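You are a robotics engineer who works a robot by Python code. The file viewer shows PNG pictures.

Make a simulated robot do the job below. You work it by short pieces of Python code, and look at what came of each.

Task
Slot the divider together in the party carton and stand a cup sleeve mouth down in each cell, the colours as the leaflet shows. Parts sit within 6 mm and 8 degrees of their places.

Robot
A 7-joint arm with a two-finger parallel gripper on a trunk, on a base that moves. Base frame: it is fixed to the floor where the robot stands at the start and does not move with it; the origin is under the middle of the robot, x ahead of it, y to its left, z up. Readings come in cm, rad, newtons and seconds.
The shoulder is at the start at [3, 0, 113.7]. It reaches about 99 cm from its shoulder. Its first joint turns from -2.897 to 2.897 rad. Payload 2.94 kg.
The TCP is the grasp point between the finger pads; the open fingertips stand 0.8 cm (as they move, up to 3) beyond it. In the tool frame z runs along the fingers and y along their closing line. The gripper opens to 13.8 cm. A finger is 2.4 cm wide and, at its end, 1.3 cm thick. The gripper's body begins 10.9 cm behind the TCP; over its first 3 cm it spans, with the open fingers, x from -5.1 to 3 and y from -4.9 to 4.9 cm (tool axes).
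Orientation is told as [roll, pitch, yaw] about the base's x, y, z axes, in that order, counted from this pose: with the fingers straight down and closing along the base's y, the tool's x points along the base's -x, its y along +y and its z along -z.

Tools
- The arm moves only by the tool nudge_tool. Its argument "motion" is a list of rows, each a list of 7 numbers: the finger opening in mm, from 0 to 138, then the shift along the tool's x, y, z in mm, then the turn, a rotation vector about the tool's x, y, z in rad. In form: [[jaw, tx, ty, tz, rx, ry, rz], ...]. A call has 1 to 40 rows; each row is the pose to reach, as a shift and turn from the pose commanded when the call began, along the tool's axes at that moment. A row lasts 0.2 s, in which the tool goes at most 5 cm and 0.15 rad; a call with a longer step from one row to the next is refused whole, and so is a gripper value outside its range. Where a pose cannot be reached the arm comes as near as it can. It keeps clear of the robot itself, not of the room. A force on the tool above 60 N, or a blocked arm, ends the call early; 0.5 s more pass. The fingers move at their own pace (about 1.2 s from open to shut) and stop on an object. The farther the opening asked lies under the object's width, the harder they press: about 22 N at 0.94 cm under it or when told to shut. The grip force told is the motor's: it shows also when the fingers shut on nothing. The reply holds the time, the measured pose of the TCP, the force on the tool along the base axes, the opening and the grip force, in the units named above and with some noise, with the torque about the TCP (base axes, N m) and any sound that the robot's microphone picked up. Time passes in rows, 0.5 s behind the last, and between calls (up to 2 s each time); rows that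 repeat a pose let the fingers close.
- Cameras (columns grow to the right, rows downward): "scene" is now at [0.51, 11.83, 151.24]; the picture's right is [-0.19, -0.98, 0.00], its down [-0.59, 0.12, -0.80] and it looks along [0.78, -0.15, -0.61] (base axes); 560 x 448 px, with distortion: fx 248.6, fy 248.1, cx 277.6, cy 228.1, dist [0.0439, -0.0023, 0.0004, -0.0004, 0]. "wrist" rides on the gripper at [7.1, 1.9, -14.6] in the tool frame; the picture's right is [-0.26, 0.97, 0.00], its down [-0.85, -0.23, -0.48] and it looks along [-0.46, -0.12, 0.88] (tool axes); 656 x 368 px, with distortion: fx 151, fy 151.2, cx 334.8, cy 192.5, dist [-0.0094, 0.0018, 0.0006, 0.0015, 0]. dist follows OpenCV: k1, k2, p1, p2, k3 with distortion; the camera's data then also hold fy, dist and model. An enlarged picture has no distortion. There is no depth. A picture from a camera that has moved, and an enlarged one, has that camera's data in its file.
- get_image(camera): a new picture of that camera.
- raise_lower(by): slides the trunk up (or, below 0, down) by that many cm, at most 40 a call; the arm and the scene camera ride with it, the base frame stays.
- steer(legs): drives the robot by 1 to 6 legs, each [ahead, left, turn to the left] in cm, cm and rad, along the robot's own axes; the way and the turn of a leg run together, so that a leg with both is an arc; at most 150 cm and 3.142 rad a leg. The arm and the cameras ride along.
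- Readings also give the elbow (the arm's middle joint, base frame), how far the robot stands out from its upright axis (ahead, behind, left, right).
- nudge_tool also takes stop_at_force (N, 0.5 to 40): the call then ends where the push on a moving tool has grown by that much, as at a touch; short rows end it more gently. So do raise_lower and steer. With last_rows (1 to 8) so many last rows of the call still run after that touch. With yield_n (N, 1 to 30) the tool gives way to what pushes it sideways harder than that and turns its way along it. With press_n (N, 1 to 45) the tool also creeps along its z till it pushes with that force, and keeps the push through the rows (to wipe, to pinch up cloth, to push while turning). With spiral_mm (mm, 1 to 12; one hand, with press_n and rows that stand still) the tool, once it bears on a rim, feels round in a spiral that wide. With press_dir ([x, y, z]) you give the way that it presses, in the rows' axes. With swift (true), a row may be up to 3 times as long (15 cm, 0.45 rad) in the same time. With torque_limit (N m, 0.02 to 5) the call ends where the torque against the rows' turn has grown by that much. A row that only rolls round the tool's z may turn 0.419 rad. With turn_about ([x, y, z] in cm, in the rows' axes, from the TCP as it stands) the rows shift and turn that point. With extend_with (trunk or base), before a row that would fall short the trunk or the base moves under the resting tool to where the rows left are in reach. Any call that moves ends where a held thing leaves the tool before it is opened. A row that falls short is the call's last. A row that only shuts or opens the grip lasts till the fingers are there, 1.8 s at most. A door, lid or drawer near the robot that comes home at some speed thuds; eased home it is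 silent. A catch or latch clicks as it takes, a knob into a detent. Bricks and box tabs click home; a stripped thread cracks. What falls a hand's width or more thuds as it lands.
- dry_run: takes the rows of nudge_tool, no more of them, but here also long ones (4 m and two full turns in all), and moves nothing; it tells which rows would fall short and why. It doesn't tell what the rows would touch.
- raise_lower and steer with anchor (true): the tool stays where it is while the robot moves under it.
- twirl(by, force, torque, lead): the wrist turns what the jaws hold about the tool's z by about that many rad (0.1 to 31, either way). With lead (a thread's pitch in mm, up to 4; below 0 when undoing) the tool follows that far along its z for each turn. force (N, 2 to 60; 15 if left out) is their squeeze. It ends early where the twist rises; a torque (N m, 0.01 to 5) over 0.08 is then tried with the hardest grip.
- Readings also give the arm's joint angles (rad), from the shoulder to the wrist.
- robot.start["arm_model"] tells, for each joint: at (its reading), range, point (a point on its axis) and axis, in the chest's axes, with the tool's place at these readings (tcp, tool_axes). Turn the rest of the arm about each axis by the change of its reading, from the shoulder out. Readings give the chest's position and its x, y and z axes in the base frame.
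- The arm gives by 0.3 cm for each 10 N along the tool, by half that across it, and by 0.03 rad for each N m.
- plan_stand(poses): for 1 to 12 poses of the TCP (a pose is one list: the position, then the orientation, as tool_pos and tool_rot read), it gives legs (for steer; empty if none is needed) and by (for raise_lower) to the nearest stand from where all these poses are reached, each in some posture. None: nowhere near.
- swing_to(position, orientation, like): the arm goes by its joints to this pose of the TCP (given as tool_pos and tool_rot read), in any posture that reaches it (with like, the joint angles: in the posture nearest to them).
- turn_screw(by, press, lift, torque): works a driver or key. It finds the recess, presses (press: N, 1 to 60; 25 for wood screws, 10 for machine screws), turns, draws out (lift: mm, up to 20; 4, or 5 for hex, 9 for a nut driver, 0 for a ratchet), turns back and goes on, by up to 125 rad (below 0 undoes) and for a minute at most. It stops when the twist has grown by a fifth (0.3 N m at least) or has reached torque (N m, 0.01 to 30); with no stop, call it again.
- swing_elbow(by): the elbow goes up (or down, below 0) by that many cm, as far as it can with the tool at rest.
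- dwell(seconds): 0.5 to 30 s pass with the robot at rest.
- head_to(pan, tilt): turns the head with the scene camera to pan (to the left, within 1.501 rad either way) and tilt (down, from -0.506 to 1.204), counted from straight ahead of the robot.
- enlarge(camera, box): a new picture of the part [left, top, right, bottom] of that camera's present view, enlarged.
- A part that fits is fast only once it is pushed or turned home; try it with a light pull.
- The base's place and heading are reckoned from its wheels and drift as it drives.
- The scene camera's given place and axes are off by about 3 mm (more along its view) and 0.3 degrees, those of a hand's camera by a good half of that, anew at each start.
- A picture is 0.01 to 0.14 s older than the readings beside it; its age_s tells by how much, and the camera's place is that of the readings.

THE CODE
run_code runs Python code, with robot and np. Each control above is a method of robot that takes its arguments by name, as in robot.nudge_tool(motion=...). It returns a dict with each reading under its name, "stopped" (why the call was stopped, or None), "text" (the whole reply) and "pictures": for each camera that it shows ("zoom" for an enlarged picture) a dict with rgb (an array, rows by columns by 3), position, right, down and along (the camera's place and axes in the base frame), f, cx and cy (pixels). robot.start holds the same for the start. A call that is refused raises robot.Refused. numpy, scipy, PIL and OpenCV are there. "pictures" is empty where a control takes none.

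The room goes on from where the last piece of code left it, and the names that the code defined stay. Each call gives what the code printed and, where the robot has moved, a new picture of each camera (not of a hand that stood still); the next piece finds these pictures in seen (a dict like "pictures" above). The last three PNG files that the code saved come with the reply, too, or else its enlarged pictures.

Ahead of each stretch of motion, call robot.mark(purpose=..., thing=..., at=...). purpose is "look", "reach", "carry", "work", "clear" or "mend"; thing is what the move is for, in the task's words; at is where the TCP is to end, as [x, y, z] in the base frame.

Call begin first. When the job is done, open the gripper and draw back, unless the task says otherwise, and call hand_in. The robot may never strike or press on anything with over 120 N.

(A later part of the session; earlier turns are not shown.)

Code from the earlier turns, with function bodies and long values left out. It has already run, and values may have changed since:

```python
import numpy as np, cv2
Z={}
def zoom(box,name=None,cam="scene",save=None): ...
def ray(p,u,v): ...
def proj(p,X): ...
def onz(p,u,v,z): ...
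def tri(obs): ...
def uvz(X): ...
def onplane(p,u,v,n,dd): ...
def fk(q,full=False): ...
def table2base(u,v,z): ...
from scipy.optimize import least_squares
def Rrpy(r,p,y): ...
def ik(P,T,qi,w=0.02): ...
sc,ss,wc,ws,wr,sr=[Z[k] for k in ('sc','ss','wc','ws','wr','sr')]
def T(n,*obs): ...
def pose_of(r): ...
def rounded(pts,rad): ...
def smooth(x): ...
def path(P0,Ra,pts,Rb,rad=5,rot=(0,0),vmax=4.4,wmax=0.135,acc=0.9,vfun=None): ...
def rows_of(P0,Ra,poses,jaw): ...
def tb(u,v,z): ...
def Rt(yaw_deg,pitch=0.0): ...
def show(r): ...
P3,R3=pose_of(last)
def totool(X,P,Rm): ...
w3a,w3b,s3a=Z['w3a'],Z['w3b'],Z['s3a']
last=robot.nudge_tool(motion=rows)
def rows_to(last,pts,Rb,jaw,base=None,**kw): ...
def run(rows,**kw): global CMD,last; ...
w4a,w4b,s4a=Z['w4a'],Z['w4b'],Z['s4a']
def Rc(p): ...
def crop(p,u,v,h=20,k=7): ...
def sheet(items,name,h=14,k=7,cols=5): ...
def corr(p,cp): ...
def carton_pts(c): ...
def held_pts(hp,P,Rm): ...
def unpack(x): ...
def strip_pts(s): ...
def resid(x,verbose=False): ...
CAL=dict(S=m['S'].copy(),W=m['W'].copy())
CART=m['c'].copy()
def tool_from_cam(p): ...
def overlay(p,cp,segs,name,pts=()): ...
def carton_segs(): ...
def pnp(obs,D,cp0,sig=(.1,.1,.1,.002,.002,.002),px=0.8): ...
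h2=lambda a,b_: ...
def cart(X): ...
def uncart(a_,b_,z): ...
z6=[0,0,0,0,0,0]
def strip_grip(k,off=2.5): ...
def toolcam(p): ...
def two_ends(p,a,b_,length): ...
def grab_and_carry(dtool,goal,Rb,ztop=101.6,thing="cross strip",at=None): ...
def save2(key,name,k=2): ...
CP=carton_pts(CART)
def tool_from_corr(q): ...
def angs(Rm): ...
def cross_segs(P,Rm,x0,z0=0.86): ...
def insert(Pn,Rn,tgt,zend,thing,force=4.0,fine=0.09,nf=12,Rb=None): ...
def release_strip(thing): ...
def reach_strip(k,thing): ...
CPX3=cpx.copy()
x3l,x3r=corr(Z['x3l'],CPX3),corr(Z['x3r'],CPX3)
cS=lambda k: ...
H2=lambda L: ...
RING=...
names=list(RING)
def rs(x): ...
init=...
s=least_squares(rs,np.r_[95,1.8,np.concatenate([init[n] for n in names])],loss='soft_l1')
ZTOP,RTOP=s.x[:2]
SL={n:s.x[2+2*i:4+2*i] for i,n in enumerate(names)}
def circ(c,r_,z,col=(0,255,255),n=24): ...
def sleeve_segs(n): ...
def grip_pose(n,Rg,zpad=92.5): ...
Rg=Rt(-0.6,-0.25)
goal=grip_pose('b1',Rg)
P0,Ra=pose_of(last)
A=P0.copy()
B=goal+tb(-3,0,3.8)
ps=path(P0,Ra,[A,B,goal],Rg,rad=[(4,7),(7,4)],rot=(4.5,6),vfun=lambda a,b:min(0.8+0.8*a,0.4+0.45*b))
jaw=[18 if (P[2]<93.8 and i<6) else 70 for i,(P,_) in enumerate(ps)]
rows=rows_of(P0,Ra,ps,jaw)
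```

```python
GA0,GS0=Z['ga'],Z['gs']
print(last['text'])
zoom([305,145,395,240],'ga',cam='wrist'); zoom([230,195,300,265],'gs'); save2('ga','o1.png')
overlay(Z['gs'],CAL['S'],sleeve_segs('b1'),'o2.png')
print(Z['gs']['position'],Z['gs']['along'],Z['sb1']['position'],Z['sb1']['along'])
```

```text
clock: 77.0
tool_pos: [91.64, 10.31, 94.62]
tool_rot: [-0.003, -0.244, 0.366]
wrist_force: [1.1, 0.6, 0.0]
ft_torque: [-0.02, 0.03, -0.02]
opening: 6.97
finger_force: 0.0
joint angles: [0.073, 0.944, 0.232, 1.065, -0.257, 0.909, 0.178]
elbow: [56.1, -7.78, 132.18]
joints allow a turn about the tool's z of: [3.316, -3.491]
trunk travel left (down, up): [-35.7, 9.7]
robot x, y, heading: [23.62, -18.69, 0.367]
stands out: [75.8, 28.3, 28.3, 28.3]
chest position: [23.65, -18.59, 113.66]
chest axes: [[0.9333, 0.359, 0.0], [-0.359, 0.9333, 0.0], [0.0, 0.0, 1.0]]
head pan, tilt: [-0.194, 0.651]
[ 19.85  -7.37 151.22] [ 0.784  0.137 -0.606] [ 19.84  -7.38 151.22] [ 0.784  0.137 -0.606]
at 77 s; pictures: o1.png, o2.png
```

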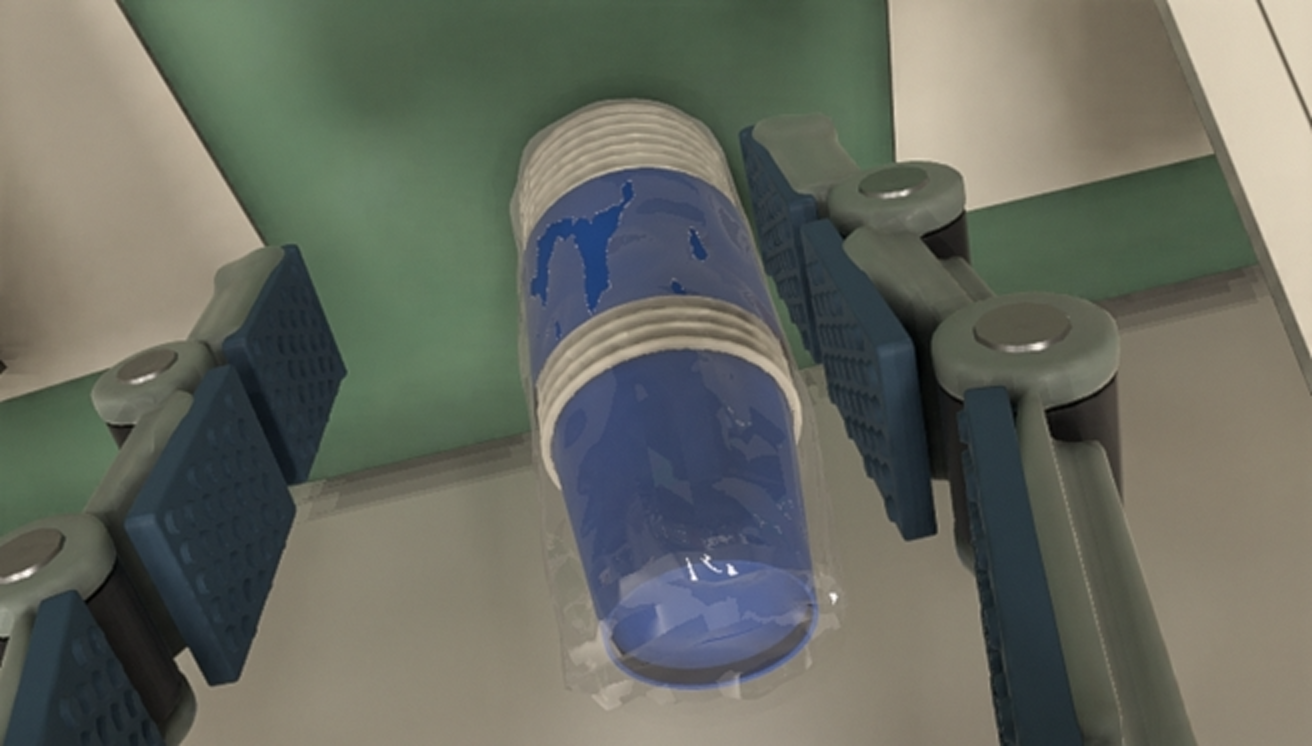

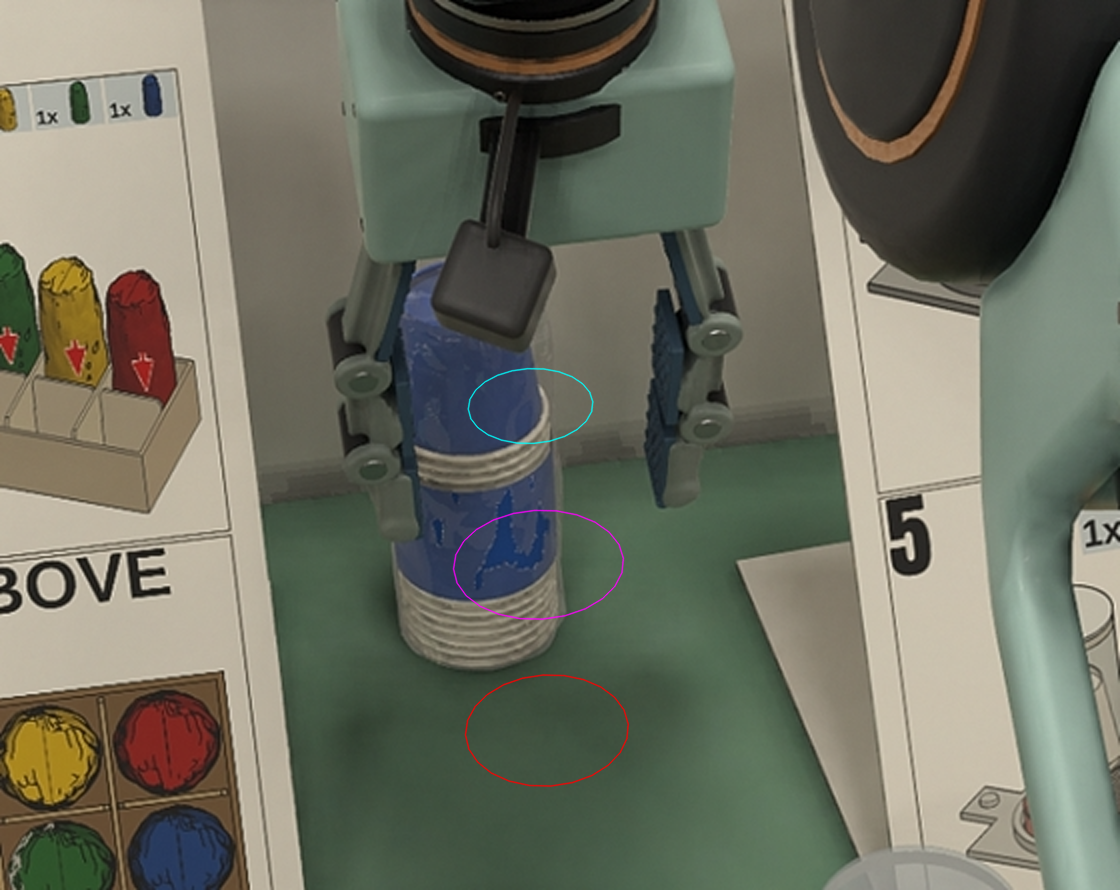

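```python
def fit_ring(obs,z=None,r_=None,c0=None):
    z=ZTOP if z is None else z; r_=RTOP if r_ is None else r_
    X=np.array([uvz(onz(q,*uv,z))[:2] for q,L in obs for uv in L])
    s=least_squares(lambda c:np.linalg.norm(X-c,axis=1)-r_,X.mean(0) if c0 is None else c0); print('ring',s.x,'res',np.round(s.fun,2)); return s.x
ga=corr(Z['ga'],CAL['W'])
SL_old=SL['b1'].copy()
SL['b1']=fit_ring([(ga,H2([(604,640),(700,560),(790,572),(818,608),(790,665),(700,688),(630,672)]))])
print(SL['b1']-SL_old)
overlay(Z['ga'],CAL['W'],sleeve_segs('b1'),'o1.png'); overlay(Z['gs'],CAL['S'],sleeve_segs('b1'),'o2.png')
g0=corr(GA0,CAL['W']); gs=corr(Z['gs'],CAL['S']); Wn=corr(seen['wrist'],CAL['W'])
for uv in [(155,615),(500,540),(640,512),(1140,395)]: print('table back edge',uvz(onz(g0,*h2(*uv),82.0)))
for uv in [(245,0),(470,378),(272,492),(884,0),(898,320),(1112,320)]: print('leaflet feet',uvz(onz(g0,*h2(*uv),82.1)))
for uv in [(376,47),(237,73)]: print('leaflet bottom corners',uvz(onz(Wn,*uv,82.2)))
n=R3[:,0]*0+pose_of(last)[1][:,0]; Pq,Rq=pose_of(last); tq=toolcam(GA0); Xx=np.array([1.,0,0])
for uv in [(490,381),(797,303),(355,482),(945,345),(262,615),(1050,450)]: print('finger',onplane(tq,*h2(*uv),Xx,1.25))
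```

```text
ring [ 95.666 -22.89 ] res [ 0.05  0.08 -0.01 -0.04  0.12 -0.01 -0.02]
[6.044 1.243]
table back edge [102.276 -51.828  82.   ]
table back edge [102.769 -34.473  82.   ]
table back edge [103.102 -27.976  82.   ]
table back edge [103.227  -6.678  82.   ]
leaflet feet [ 80.878 -32.532  82.1  ]
leaflet feet [ 94.051 -32.003  82.1  ]
leaflet feet [ 96.883 -42.096  82.1  ]
leaflet feet [ 85.69  -15.859  82.1  ]
leaflet feet [ 96.43  -16.156  82.1  ]
leaflet feet [98.919 -8.298 82.1  ]
leaflet bottom corners [ 79.343 -15.595  82.2  ]
leaflet bottom corners [ 77.031 -32.879  82.2  ]
finger [ 1.25  -3.6    2.701]
finger [1.25  3.614 2.636]
finger [ 1.25  -5.657 -1.096]
finger [ 1.25   5.556 -1.446]
finger [ 1.25  -5.756 -5.085]
finger [ 1.25   5.635 -5.435]
at 77 s; pictures: o1.png, o2.png
```

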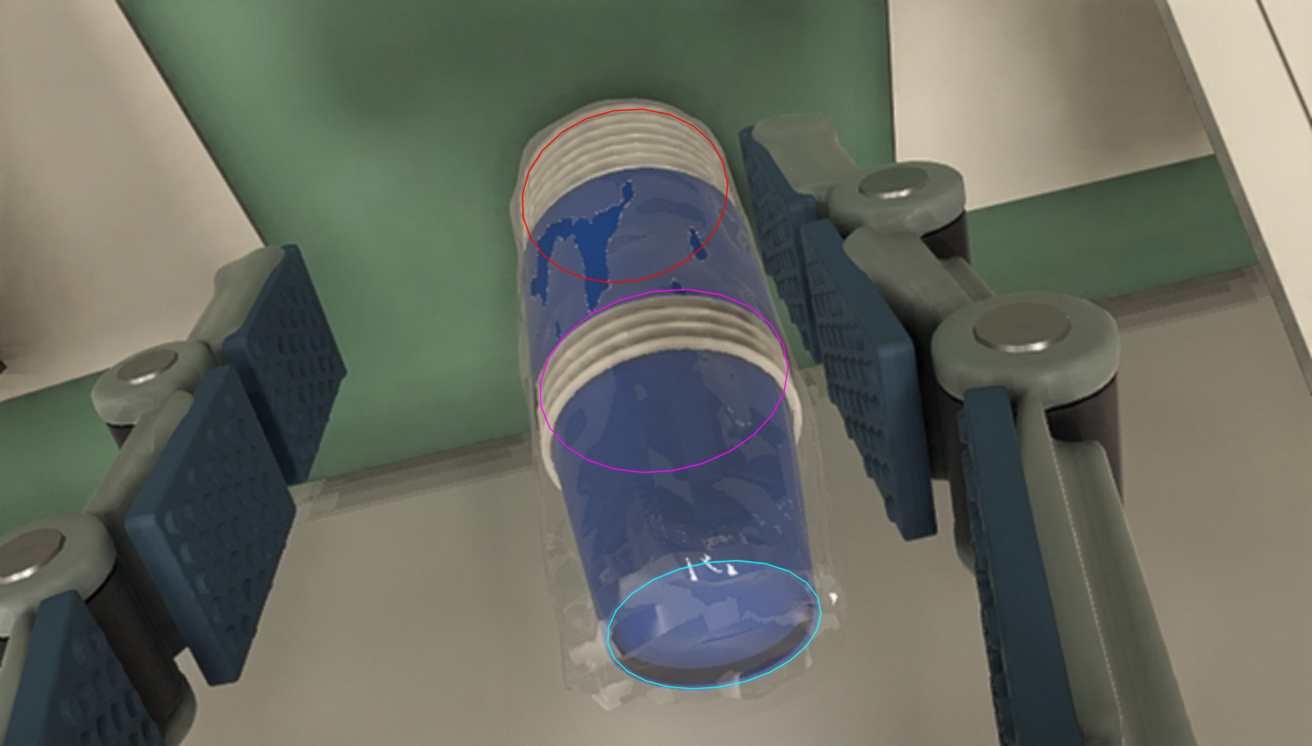

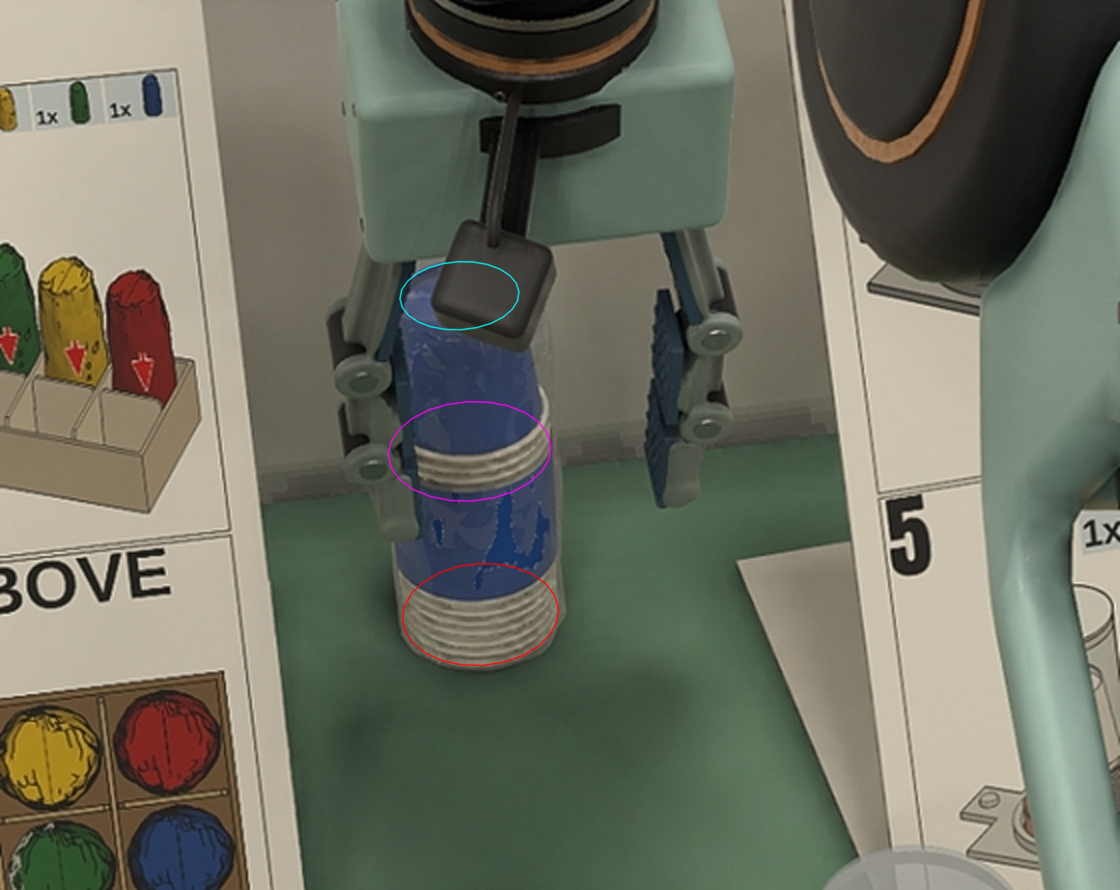

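```python
SL['b1']=np.array([95.62,-22.9])
Rg=Rt(-0.6,-0.37); goal=grip_pose('b1',Rg)
P0,Ra=pose_of(last)
mid=tb(uvz(P0)[0]+1.8,uvz(goal)[1],94.7)
rows,ps=rows_to(last,[mid,goal],Rg,67,rad=1.5,rot=(0,1.5),vmax=1.3,acc=0.5)
for P,_ in ps: print(uvz(P))
CELL={(i,j):(a_,b_) for i,a_ in enumerate((3.2,-3.1)) for j,b_ in enumerate((9.53,3.26,-3.06,-9.42))}
hov=uncart(*CELL[0,0],92.5+0.3+8.6)-2.3*Rg[:,2]; end=hov-[0,0,8.6]
extra=[(goal+tb(-2,0,5),Rg),(goal+tb(-10,0,11),Rg),(hov,Rg),(end,Rg)]
print(robot.dry_run(motion=rows+rows_of(P0,Ra,extra,50))['text'])
```

```text
[ 89.238 -23.983  94.631]
[ 89.873 -23.555  94.657]
[ 90.71  -23.159  94.679]
[ 91.588 -22.942  94.685]
[ 92.551 -22.891  94.676]
[ 93.726 -22.891  94.659]
[ 94.498 -22.891  94.648]
[ 94.788 -22.891  94.644]
every row is in reach
at 77 s; pictures: scene, wrist
```

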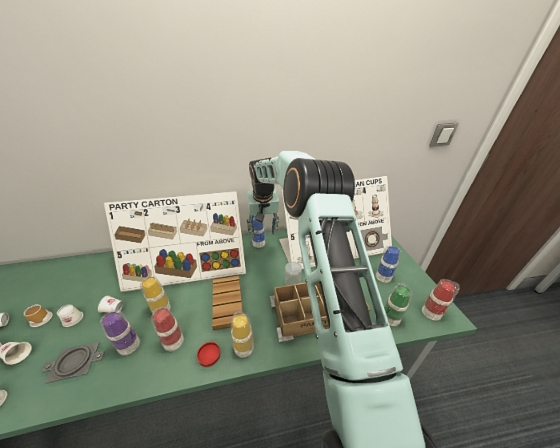

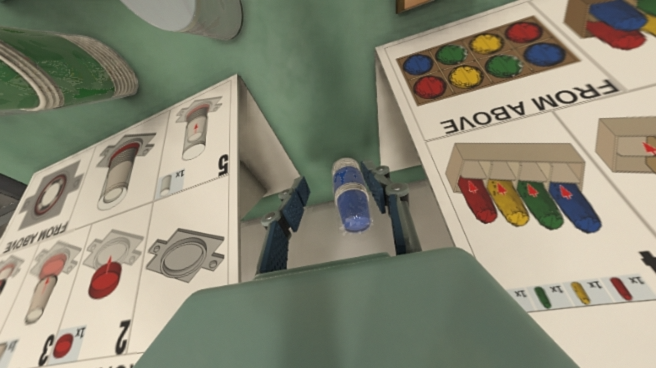

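```python
robot.mark(purpose="reach",thing="blue cup sleeve",at=[float(x) for x in goal])
run(rows[:4])
zoom([295,135,395,240],'ga',cam='wrist'); overlay(Z['ga'],CAL['W'],sleeve_segs('b1'),'o1.png')
```

```text
uvz [ 91.67 -22.84  94.57] rp [ -0.06 -18.62] yaw -0.8 F [0.5, 0.3, 0.2] T [-0.04, -0.02, -0.02] open 6.68 0.1 stopped None q [0.045, 0.972, 0.218, 1.026, -0.269, 0.841, 0.202] t 78.3
   tracked cmd [ 91.834 -22.977  91.866] [  0.052 -18.92   -0.608] rows 4
at 78 s; pictures: scene, wrist, o1.png
```

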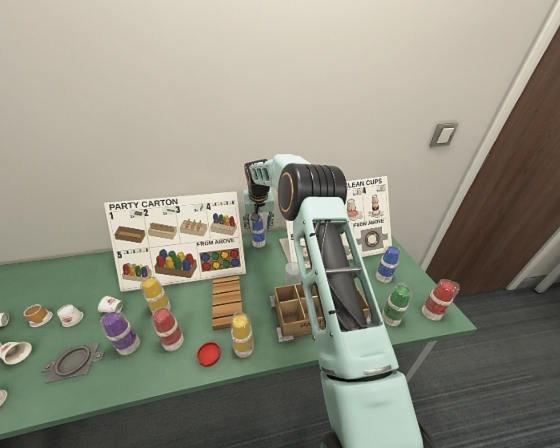

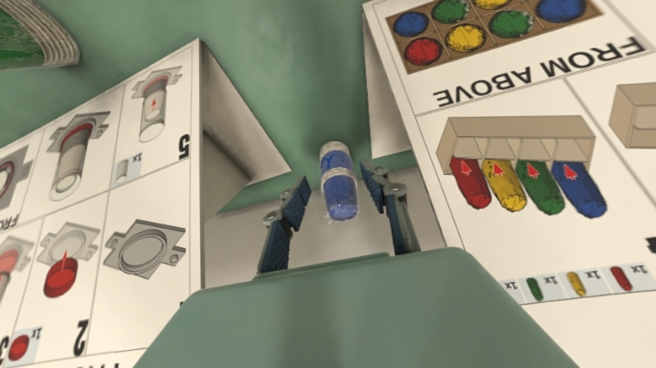

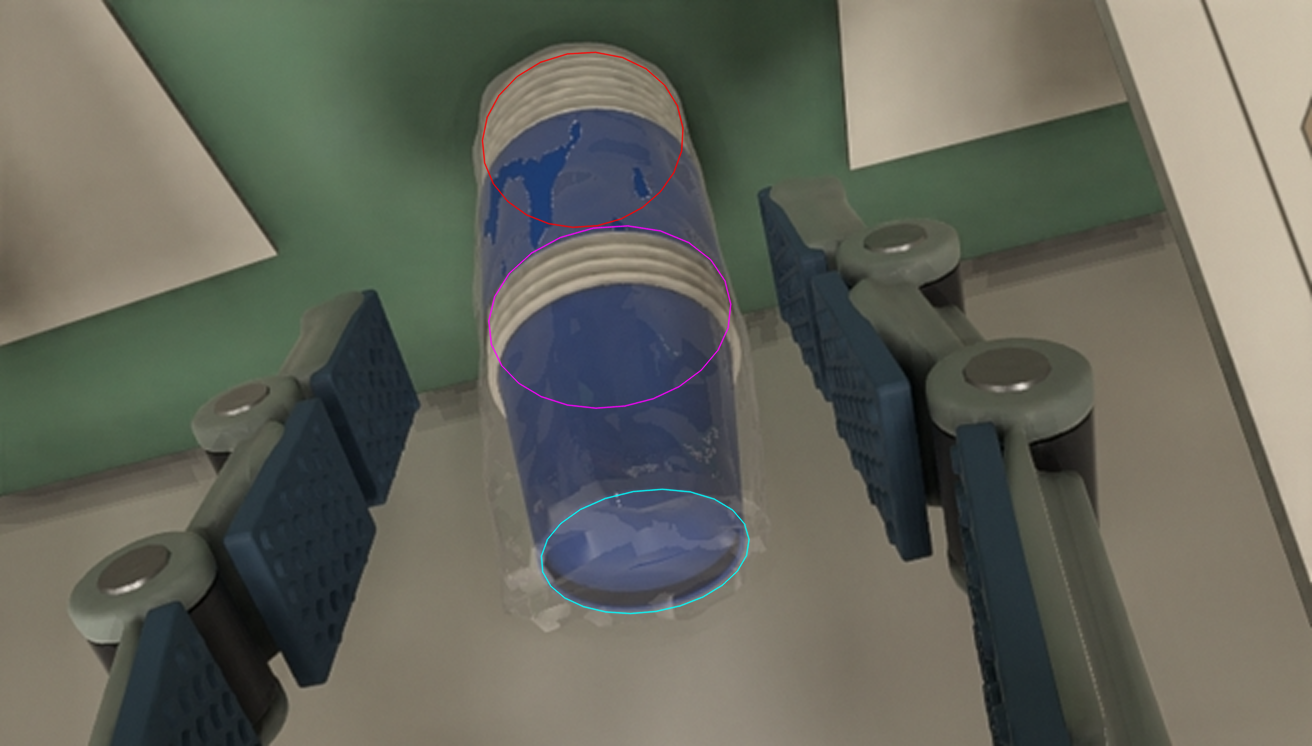

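```python
SL['b1']=np.array([95.6,-22.97]); goal=grip_pose('b1',Rg)
rows,ps=rows_to(last,[goal],Rg,67,vmax=1.3,acc=0.5)
rows+=[[58]+rows[-1][1:],[44]+rows[-1][1:],[44]+rows[-1][1:]]
run(rows)
zoom([275,110,395,220],'ga',cam='wrist'); overlay(Z['ga'],CAL['W'],sleeve_segs('b1'),'o1.png')
```

```text
uvz [ 94.728 -22.964  94.7  ] rp [  0.4  -21.31] yaw -0.4 F [0.1, 0.3, 0.3] T [0.0, 0.03, 0.02] open 4.82 7.9 stopped None q [0.042, 1.051, 0.225, 0.881, -0.265, 0.859, 0.169] t 80.6
   tracked cmd [ 94.933 -23.087  91.957] [  0.11  -21.499  -0.411] rows 8
    ['mean force: [0.19, -0.02, 0.28]']
at 81 s; pictures: scene, wrist, o1.png
```

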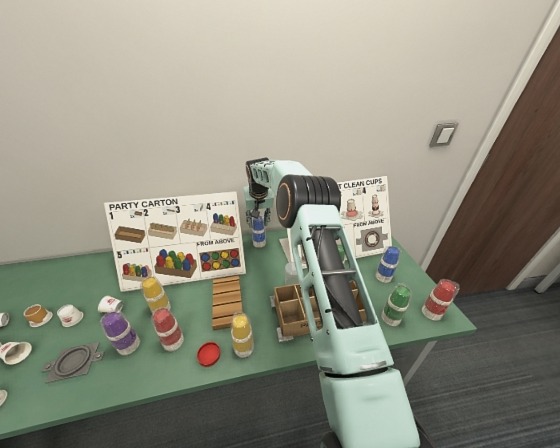

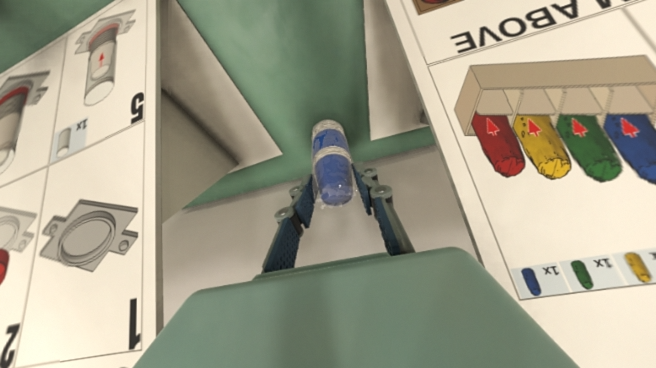

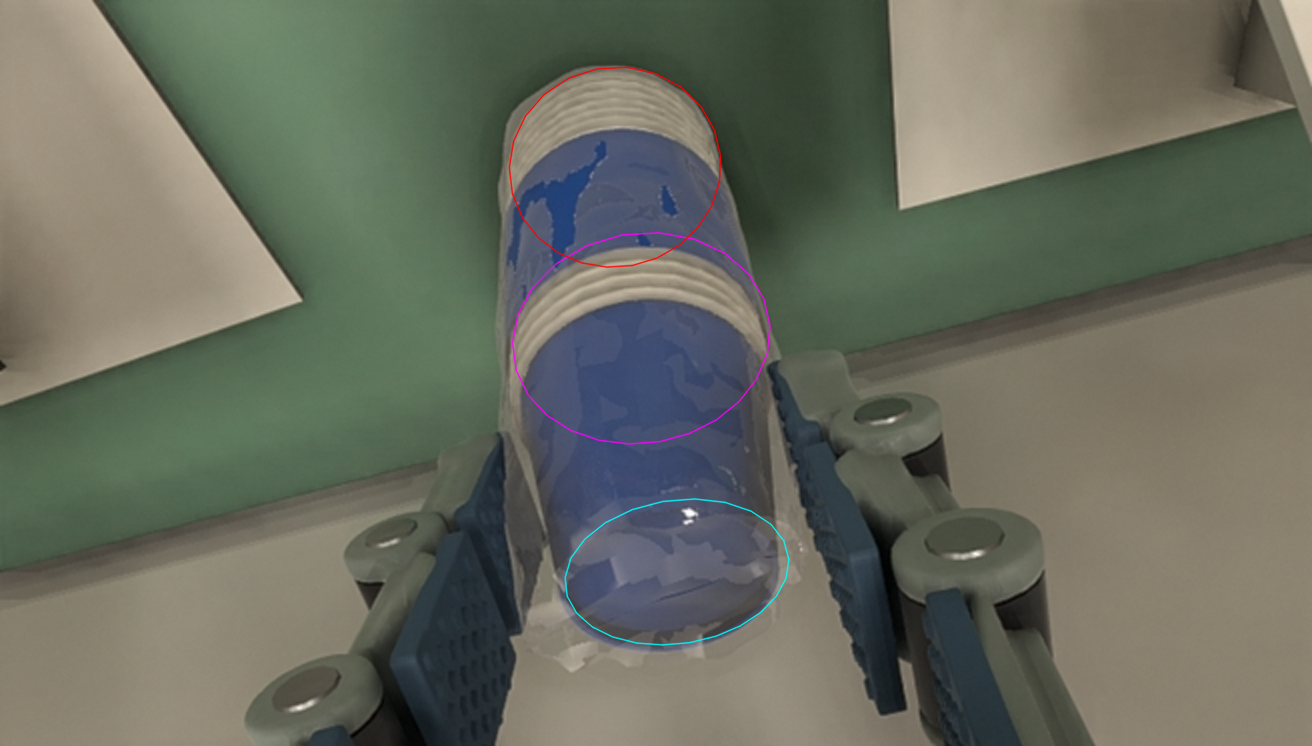

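```python
P0,Ra=pose_of(last)
hov=uncart(*CELL[0,0],92.5+8.6)-2.3*Rg[:,2]
A=P0+[0,0,3.0]; B=P0+tb(-11,-1.0,10.5); Cq=hov+[0,0,2.2]
ps=[(P0,Ra)]+path(P0,Ra,[A,B,Cq,hov],Rg,rad=[(2,3),(5,6),(6,2)],rot=(3,3),vmax=3.6,acc=0.7,vfun=lambda a,b:min(0.8+0.7*a,0.4+0.6*b))
for P,_ in ps: print(uvz(P))
robot.mark(purpose="carry",thing="blue cup sleeve",at=[float(x) for x in hov-[0,0,8.3]])
run(rows_of(P0,Ra,ps,40)); print(uvz(hov))
zoom([150,40,420,215],'xa',cam='wrist'); zoom([285,90,385,210],'xb',cam='wrist'); zoom([262,240,342,325],'xs')
save2('xa','o1.png'); save2('xb','o2.png'); save2('xs','o3.png')
```

```text
[ 94.728 -22.964  94.7  ]
[ 94.728 -22.964  95.068]
[ 94.706 -22.967  96.073]
[ 94.126 -23.019  97.596]
[ 92.528 -23.164  99.193]
[ 90.136 -23.382 100.831]
[ 87.809 -23.594 102.417]
[ 85.637 -23.808 103.64 ]
[ 83.2   -24.078 104.534]
[ 80.548 -24.401 105.074]
[ 77.669 -24.776 105.267]
[ 74.304 -25.227 105.304]
[ 70.895 -25.684 105.342]
[ 67.672 -26.116 105.377]
[ 65.068 -26.465 105.292]
[ 63.131 -26.725 104.934]
[ 61.97  -26.88  104.288]
[ 61.632 -26.925 103.595]
[ 61.622 -26.927 103.244]
uvz [ 61.512 -26.968 103.27 ] rp [  0.   -21.14] yaw -0.74 F [-0.5, 0.5, -0.8] T [0.0, -0.02, 0.01] open 4.8 13.2 stopped None q [0.316, 0.056, 0.309, 2.25, -0.031, 0.469, 0.019] t 85.1
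   tracked cmd [ 61.792 -26.941 100.414] [ -0.29  -21.385  -0.611] rows 19
[ 61.622 -26.927 103.244]
at 85 s; pictures: scene, wrist, o1.png, o2.png, o3.png
```

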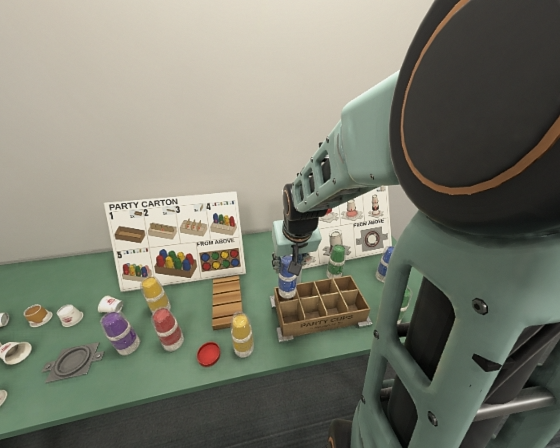

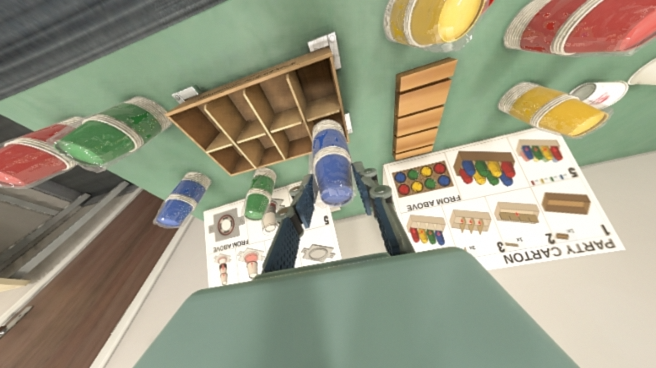

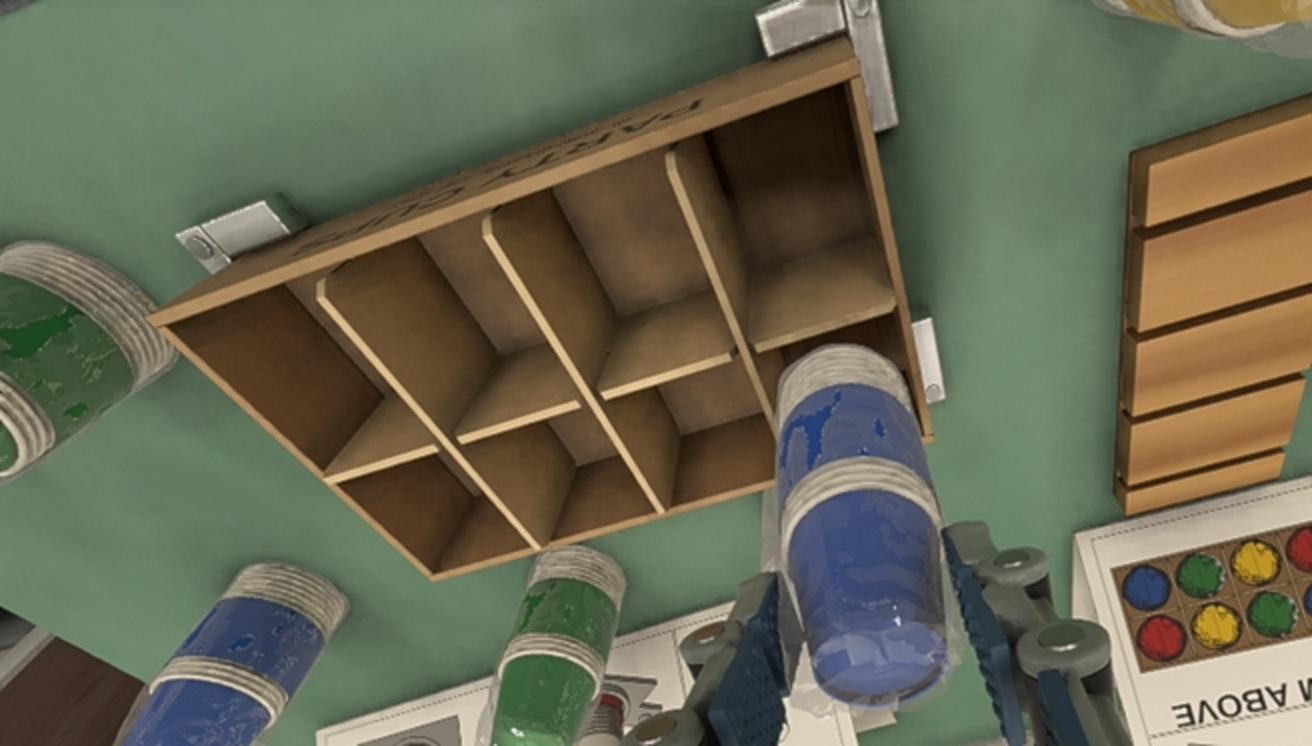

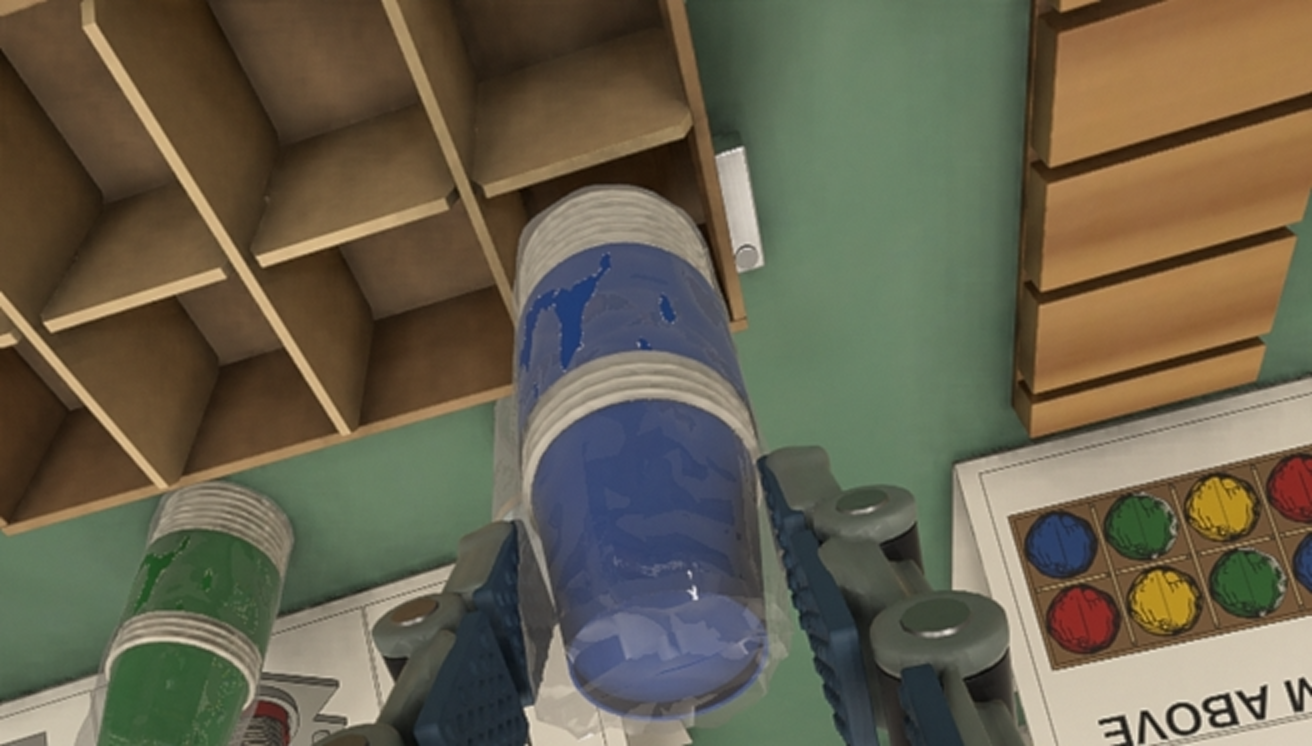

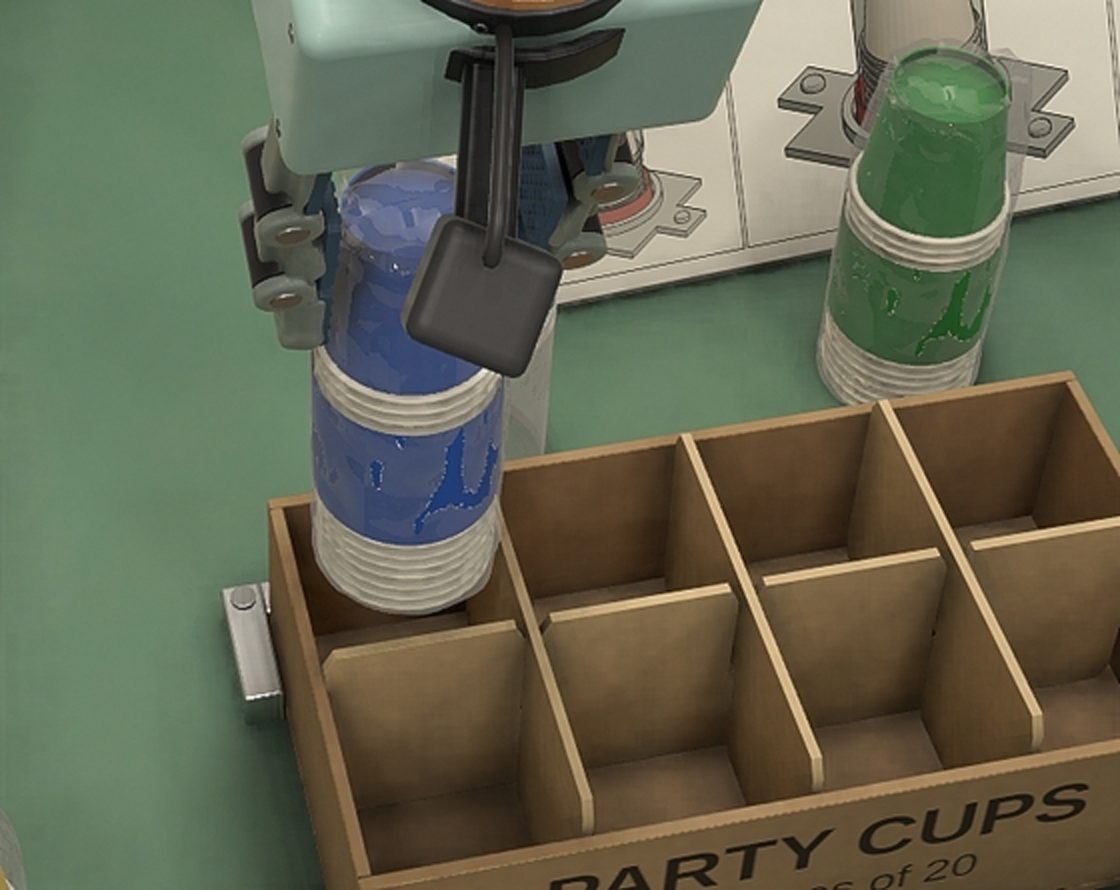

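```python
xa,xb,xs=Z['xa'],Z['xb'],Z['xs']
cpx=pnp([(xa,n,*h2(*uv)) for n,uv in dict(oFR=(146,317),oFL=(858,57),oBR=(434,582)).items()]+[(xb,'oBL',*h2(748,328))],CP,CAL['W'])
qa,qb=corr(xa,cpx),corr(xb,cpx)
for q,uv in [(qa,(328,479)),(qa,(437,449)),(qb,(48,325)),(qb,(224,274)),(qb,(261,261)),(qb,(448,204)),(qb,(488,190)),(qb,(684,130))]: print('top',cart(onz(q,*h2(*uv),89.6)))
for q,uv in [(qa,(321,298)),(qa,(538,547)),(qa,(488,235)),(qa,(661,510)),(qa,(672,172)),(qb,(510,310))]: print('cross',cart(onz(q,*h2(*uv),89.6)))
Pn,Rn=tool_from_corr(qb); print('tcp',cart(Pn),angs(Rn),' reading',cart(pose_of(last)[0]),angs(pose_of(last)[1]))
def ring_cart(q,L,z,r_,c0,free=False):
    X=np.array([cart(onz(q,*h2(*uv),z))[:2] for uv in L])
    if free:
        s=least_squares(lambda c:np.linalg.norm(X-c[:2],axis=1)-c[2],np.r_[c0,r_])
    else: s=least_squares(lambda c:np.linalg.norm(X-c,axis=1)-r_,np.array(c0,float))
    print('ring',s.x,'res',np.round(s.fun,2)); return s.x
zb=82.0+Pn[2]-94.68; print(zb)
for fr in (False,True):
    ring_cart(qb,[(521,238),(545,205),(580,187),(615,184),(655,192),(690,218),(705,250)],zb+0.1,2.75,CELL[0,0],fr)
    ring_cart(cS('xs'),[(316,560),(335,588),(370,608),(410,614),(450,606),(480,585),(497,555)],zb+0.1,2.75,CELL[0,0],fr)
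ring_cart(qb,[(566,660),(590,700),(660,718),(720,703),(760,668),(767,640)],zb+13.07,RTOP,CELL[0,0])
```

```text
pnp [ 0.058  0.048  0.016 -0.    -0.001  0.   ] res [-0.3  0.4  0.6  0.8 -0.5 -0.5  0.2 -0.6]
top [  0.069 -11.866  89.6  ]
top [ 0.212 -6.858 89.6  ]
top [ 0.104 -5.716 89.6  ]
top [ 0.193 -0.483 89.6  ]
top [ 0.156  0.621 89.6  ]
top [ 0.18   5.893 89.6  ]
top [ 0.143  7.002 89.6  ]
top [ 0.161 12.181 89.6  ]
cross [-5.556 -6.315 89.6  ]
cross [ 5.788 -6.271 89.6  ]
cross [-5.653  0.083 89.6  ]
cross [ 5.671  0.061 89.6  ]
cross [-5.605  6.478 89.6  ]
cross [ 3.428  6.338 89.6  ]
tcp [  2.317   9.482 103.199] [  0.029 -21.117  -0.317]  reading [  2.259   9.488 103.27 ] [  0.    -21.142  -0.141]
90.51898873722791
ring [3.09  9.343] res [-0.06  0.02  0.02 -0.01  0.02  0.02 -0.06]
ring [3.121 9.45 ] res [-0.05  0.    0.01  0.01  0.02 -0.02 -0.04]
ring [2.972 9.389 2.649] res [-0.01  0.03  0.01 -0.04  0.    0.03 -0.01]
ring [3.029 9.466 2.677] res [-0.01  0.01 -0.   -0.01  0.01 -0.01  0.01]
ring [3.165 9.49 ] res [-0.03 -0.02  0.02 -0.   -0.02 -0.02]
at 85 s; pictures: none, as the robot has not moved
```

```python
def lower_sleeve(Pn,Rn,dab,drop,thing,jaw=40,force=3.0,Rb=None):
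    if Rb is None: Rb=Rn
    c_=cart(Pn); g=uncart(c_[0]+dab[0],c_[1]+dab[1],Pn[2]-drop+0.45); top=g.copy(); top[2]=Pn[2]-0.4
    ps=path(Pn,Rn,[top,g],Rb,rad=0.25,rot=(0,top[2]-g[2]-0.2),vmax=1.0,acc=0.5,vfun=lambda a,b:min(0.35+0.3*a,0.2+0.6*b))
    ps+=[(g-[0,0,0.11*k],Rb) for k in range(1,11)]
    robot.mark(purpose="carry",thing=thing,at=[float(x) for x in g-[0,0,0.45]])
    r=run(rows_of(Pn,Rn,ps,jaw),stop_at_force=force); print('cart',cart(pose_of(r)[0]),angs(pose_of(r)[1]),'expected z',Pn[2]-drop); return r
lower_sleeve(Pn,Rn,(0.13,0.08),zb-82.3,"blue cup sleeve")
zoom([262,255,382,345],'xs'); save2('xs','o2.png')
```

```text
uvz [ 61.929 -26.757  95.09 ] rp [  0.  -21.2] yaw -0.74 F [-0.2, -0.3, 2.1] T [0.02, -0.02, -0.01] open 4.8 12.6 stopped stopped in row 17: the force on the tool changed by as much as was asked; the commanded pose now lies on the row's line, as far along as the tool got q [0.204, 0.243, 0.209, 2.323, -0.218, 0.215, 0.199] t 90.1
   tracked cmd [ 61.962 -26.909  91.546] [ -0.29  -21.385  -0.611] rows 21
    ["stopped in row 17: the force on the tool changed by as much as was asked; the commanded pose now lies on the row's line, as far along as the tool got"]
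cart [ 2.673  9.703 95.09 ] [ -0.    -21.199  -0.141] expected z 94.98
at 90 s; pictures: scene, wrist, o2.png
```

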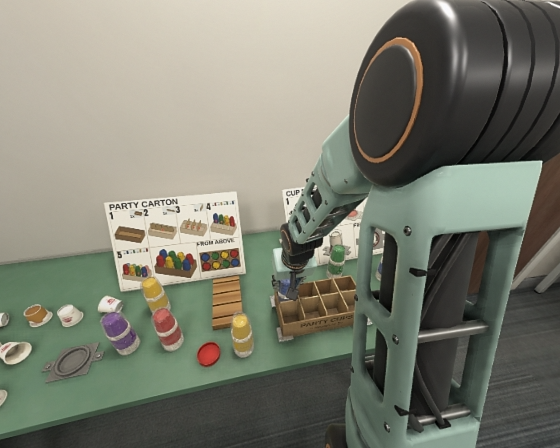

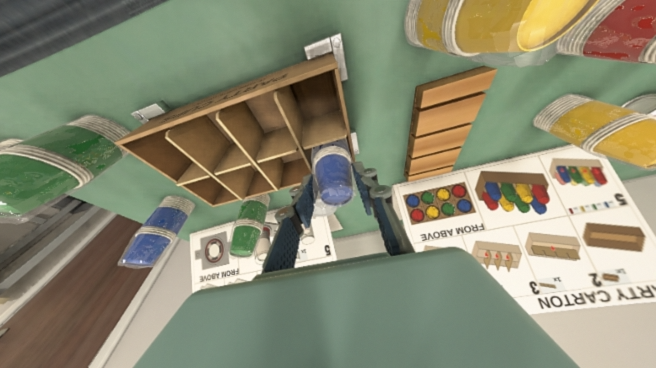

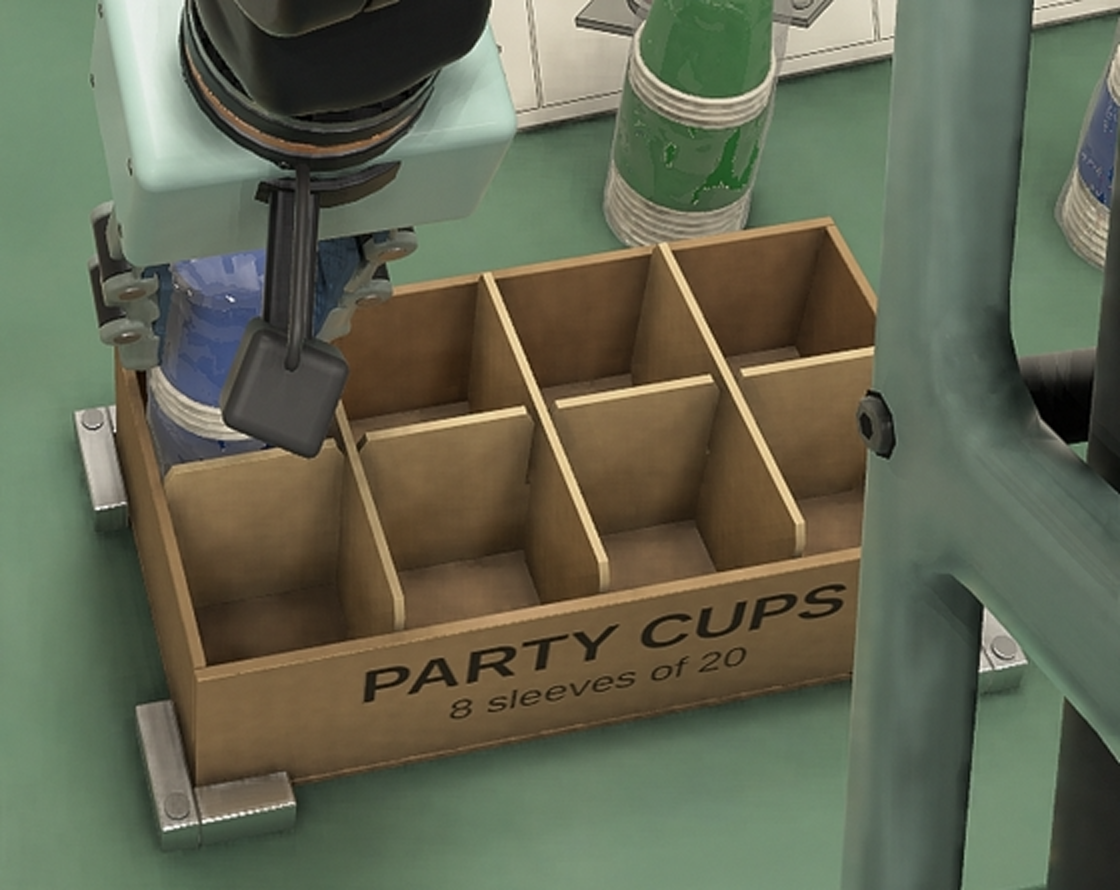

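```python
def release_and_hover(n,Rg,thing_prev,thing,jaw_rel=62,ztravel=101.5,zh=99.6):
    P0,Ra=pose_of(last)
    robot.mark(purpose="clear",thing=thing_prev,at=[float(x) for x in P0])
    run([[53]+z6,[jaw_rel]+z6])
    P0,Ra=pose_of(last)
    goal=tb(*SL[n],zh); A=P0.copy(); A[2]=ztravel; B=goal.copy(); B[2]=ztravel
    ps=path(P0,Ra,[A,B,goal],Rg,rad=[(ztravel-99.6,5),(6,ztravel-zh)],rot=(4.6,0.5),vfun=lambda a,b:min(0.8+0.7*a,0.5+0.6*b))
    jaw=[jaw_rel if (P[2]<99.3 and i<7) else 68 for i,(P,_) in enumerate(ps)]
    robot.mark(purpose="reach",thing=thing,at=[float(x) for x in tb(*SL[n],94.8)])
    run(rows_of(P0,Ra,ps,jaw)); print(uvz(goal))
    zoom([280,105,390,215],'ga',cam='wrist'); overlay(Z['ga'],CAL['W'],sleeve_segs(n),'o1.png')
RV=Rt(90+np.degrees(CART[2]))
release_and_hover('g2',RV,"blue cup sleeve","green cup sleeve")
zoom([262,255,382,345],'xs'); save2('xs','o2.png')
```

```text
uvz [ 61.92  -26.753  95.08 ] rp [  0.  -21.2] yaw -0.74 F [-0.1, 0.4, 0.0] T [-0.01, 0.0, 0.03] open 6.21 0.2 stopped None q [0.204, 0.243, 0.209, 2.325, -0.218, 0.215, 0.199] t 91.1
   tracked cmd [ 61.962 -26.909  91.546] [ -0.29  -21.385  -0.611] rows 2
    ['mean force: [0.03, 0.33, 0.19]']
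uvz [ 72.367 -47.334  99.6  ] rp [-0.29  0.  ] yaw 89.44 F [0.1, -0.7, 0.0] T [0.0, 0.01, 0.0] open 6.82 0.0 stopped None q [0.639, 0.724, 0.442, 1.351, -0.316, 1.131, -1.731] t 95.4
   tracked cmd [ 72.58  -47.379  96.197] [-0.185  0.27  89.424] rows 19
[ 72.543 -47.25   99.6  ]
at 95 s; pictures: scene, wrist, o1.png, o2.png
```

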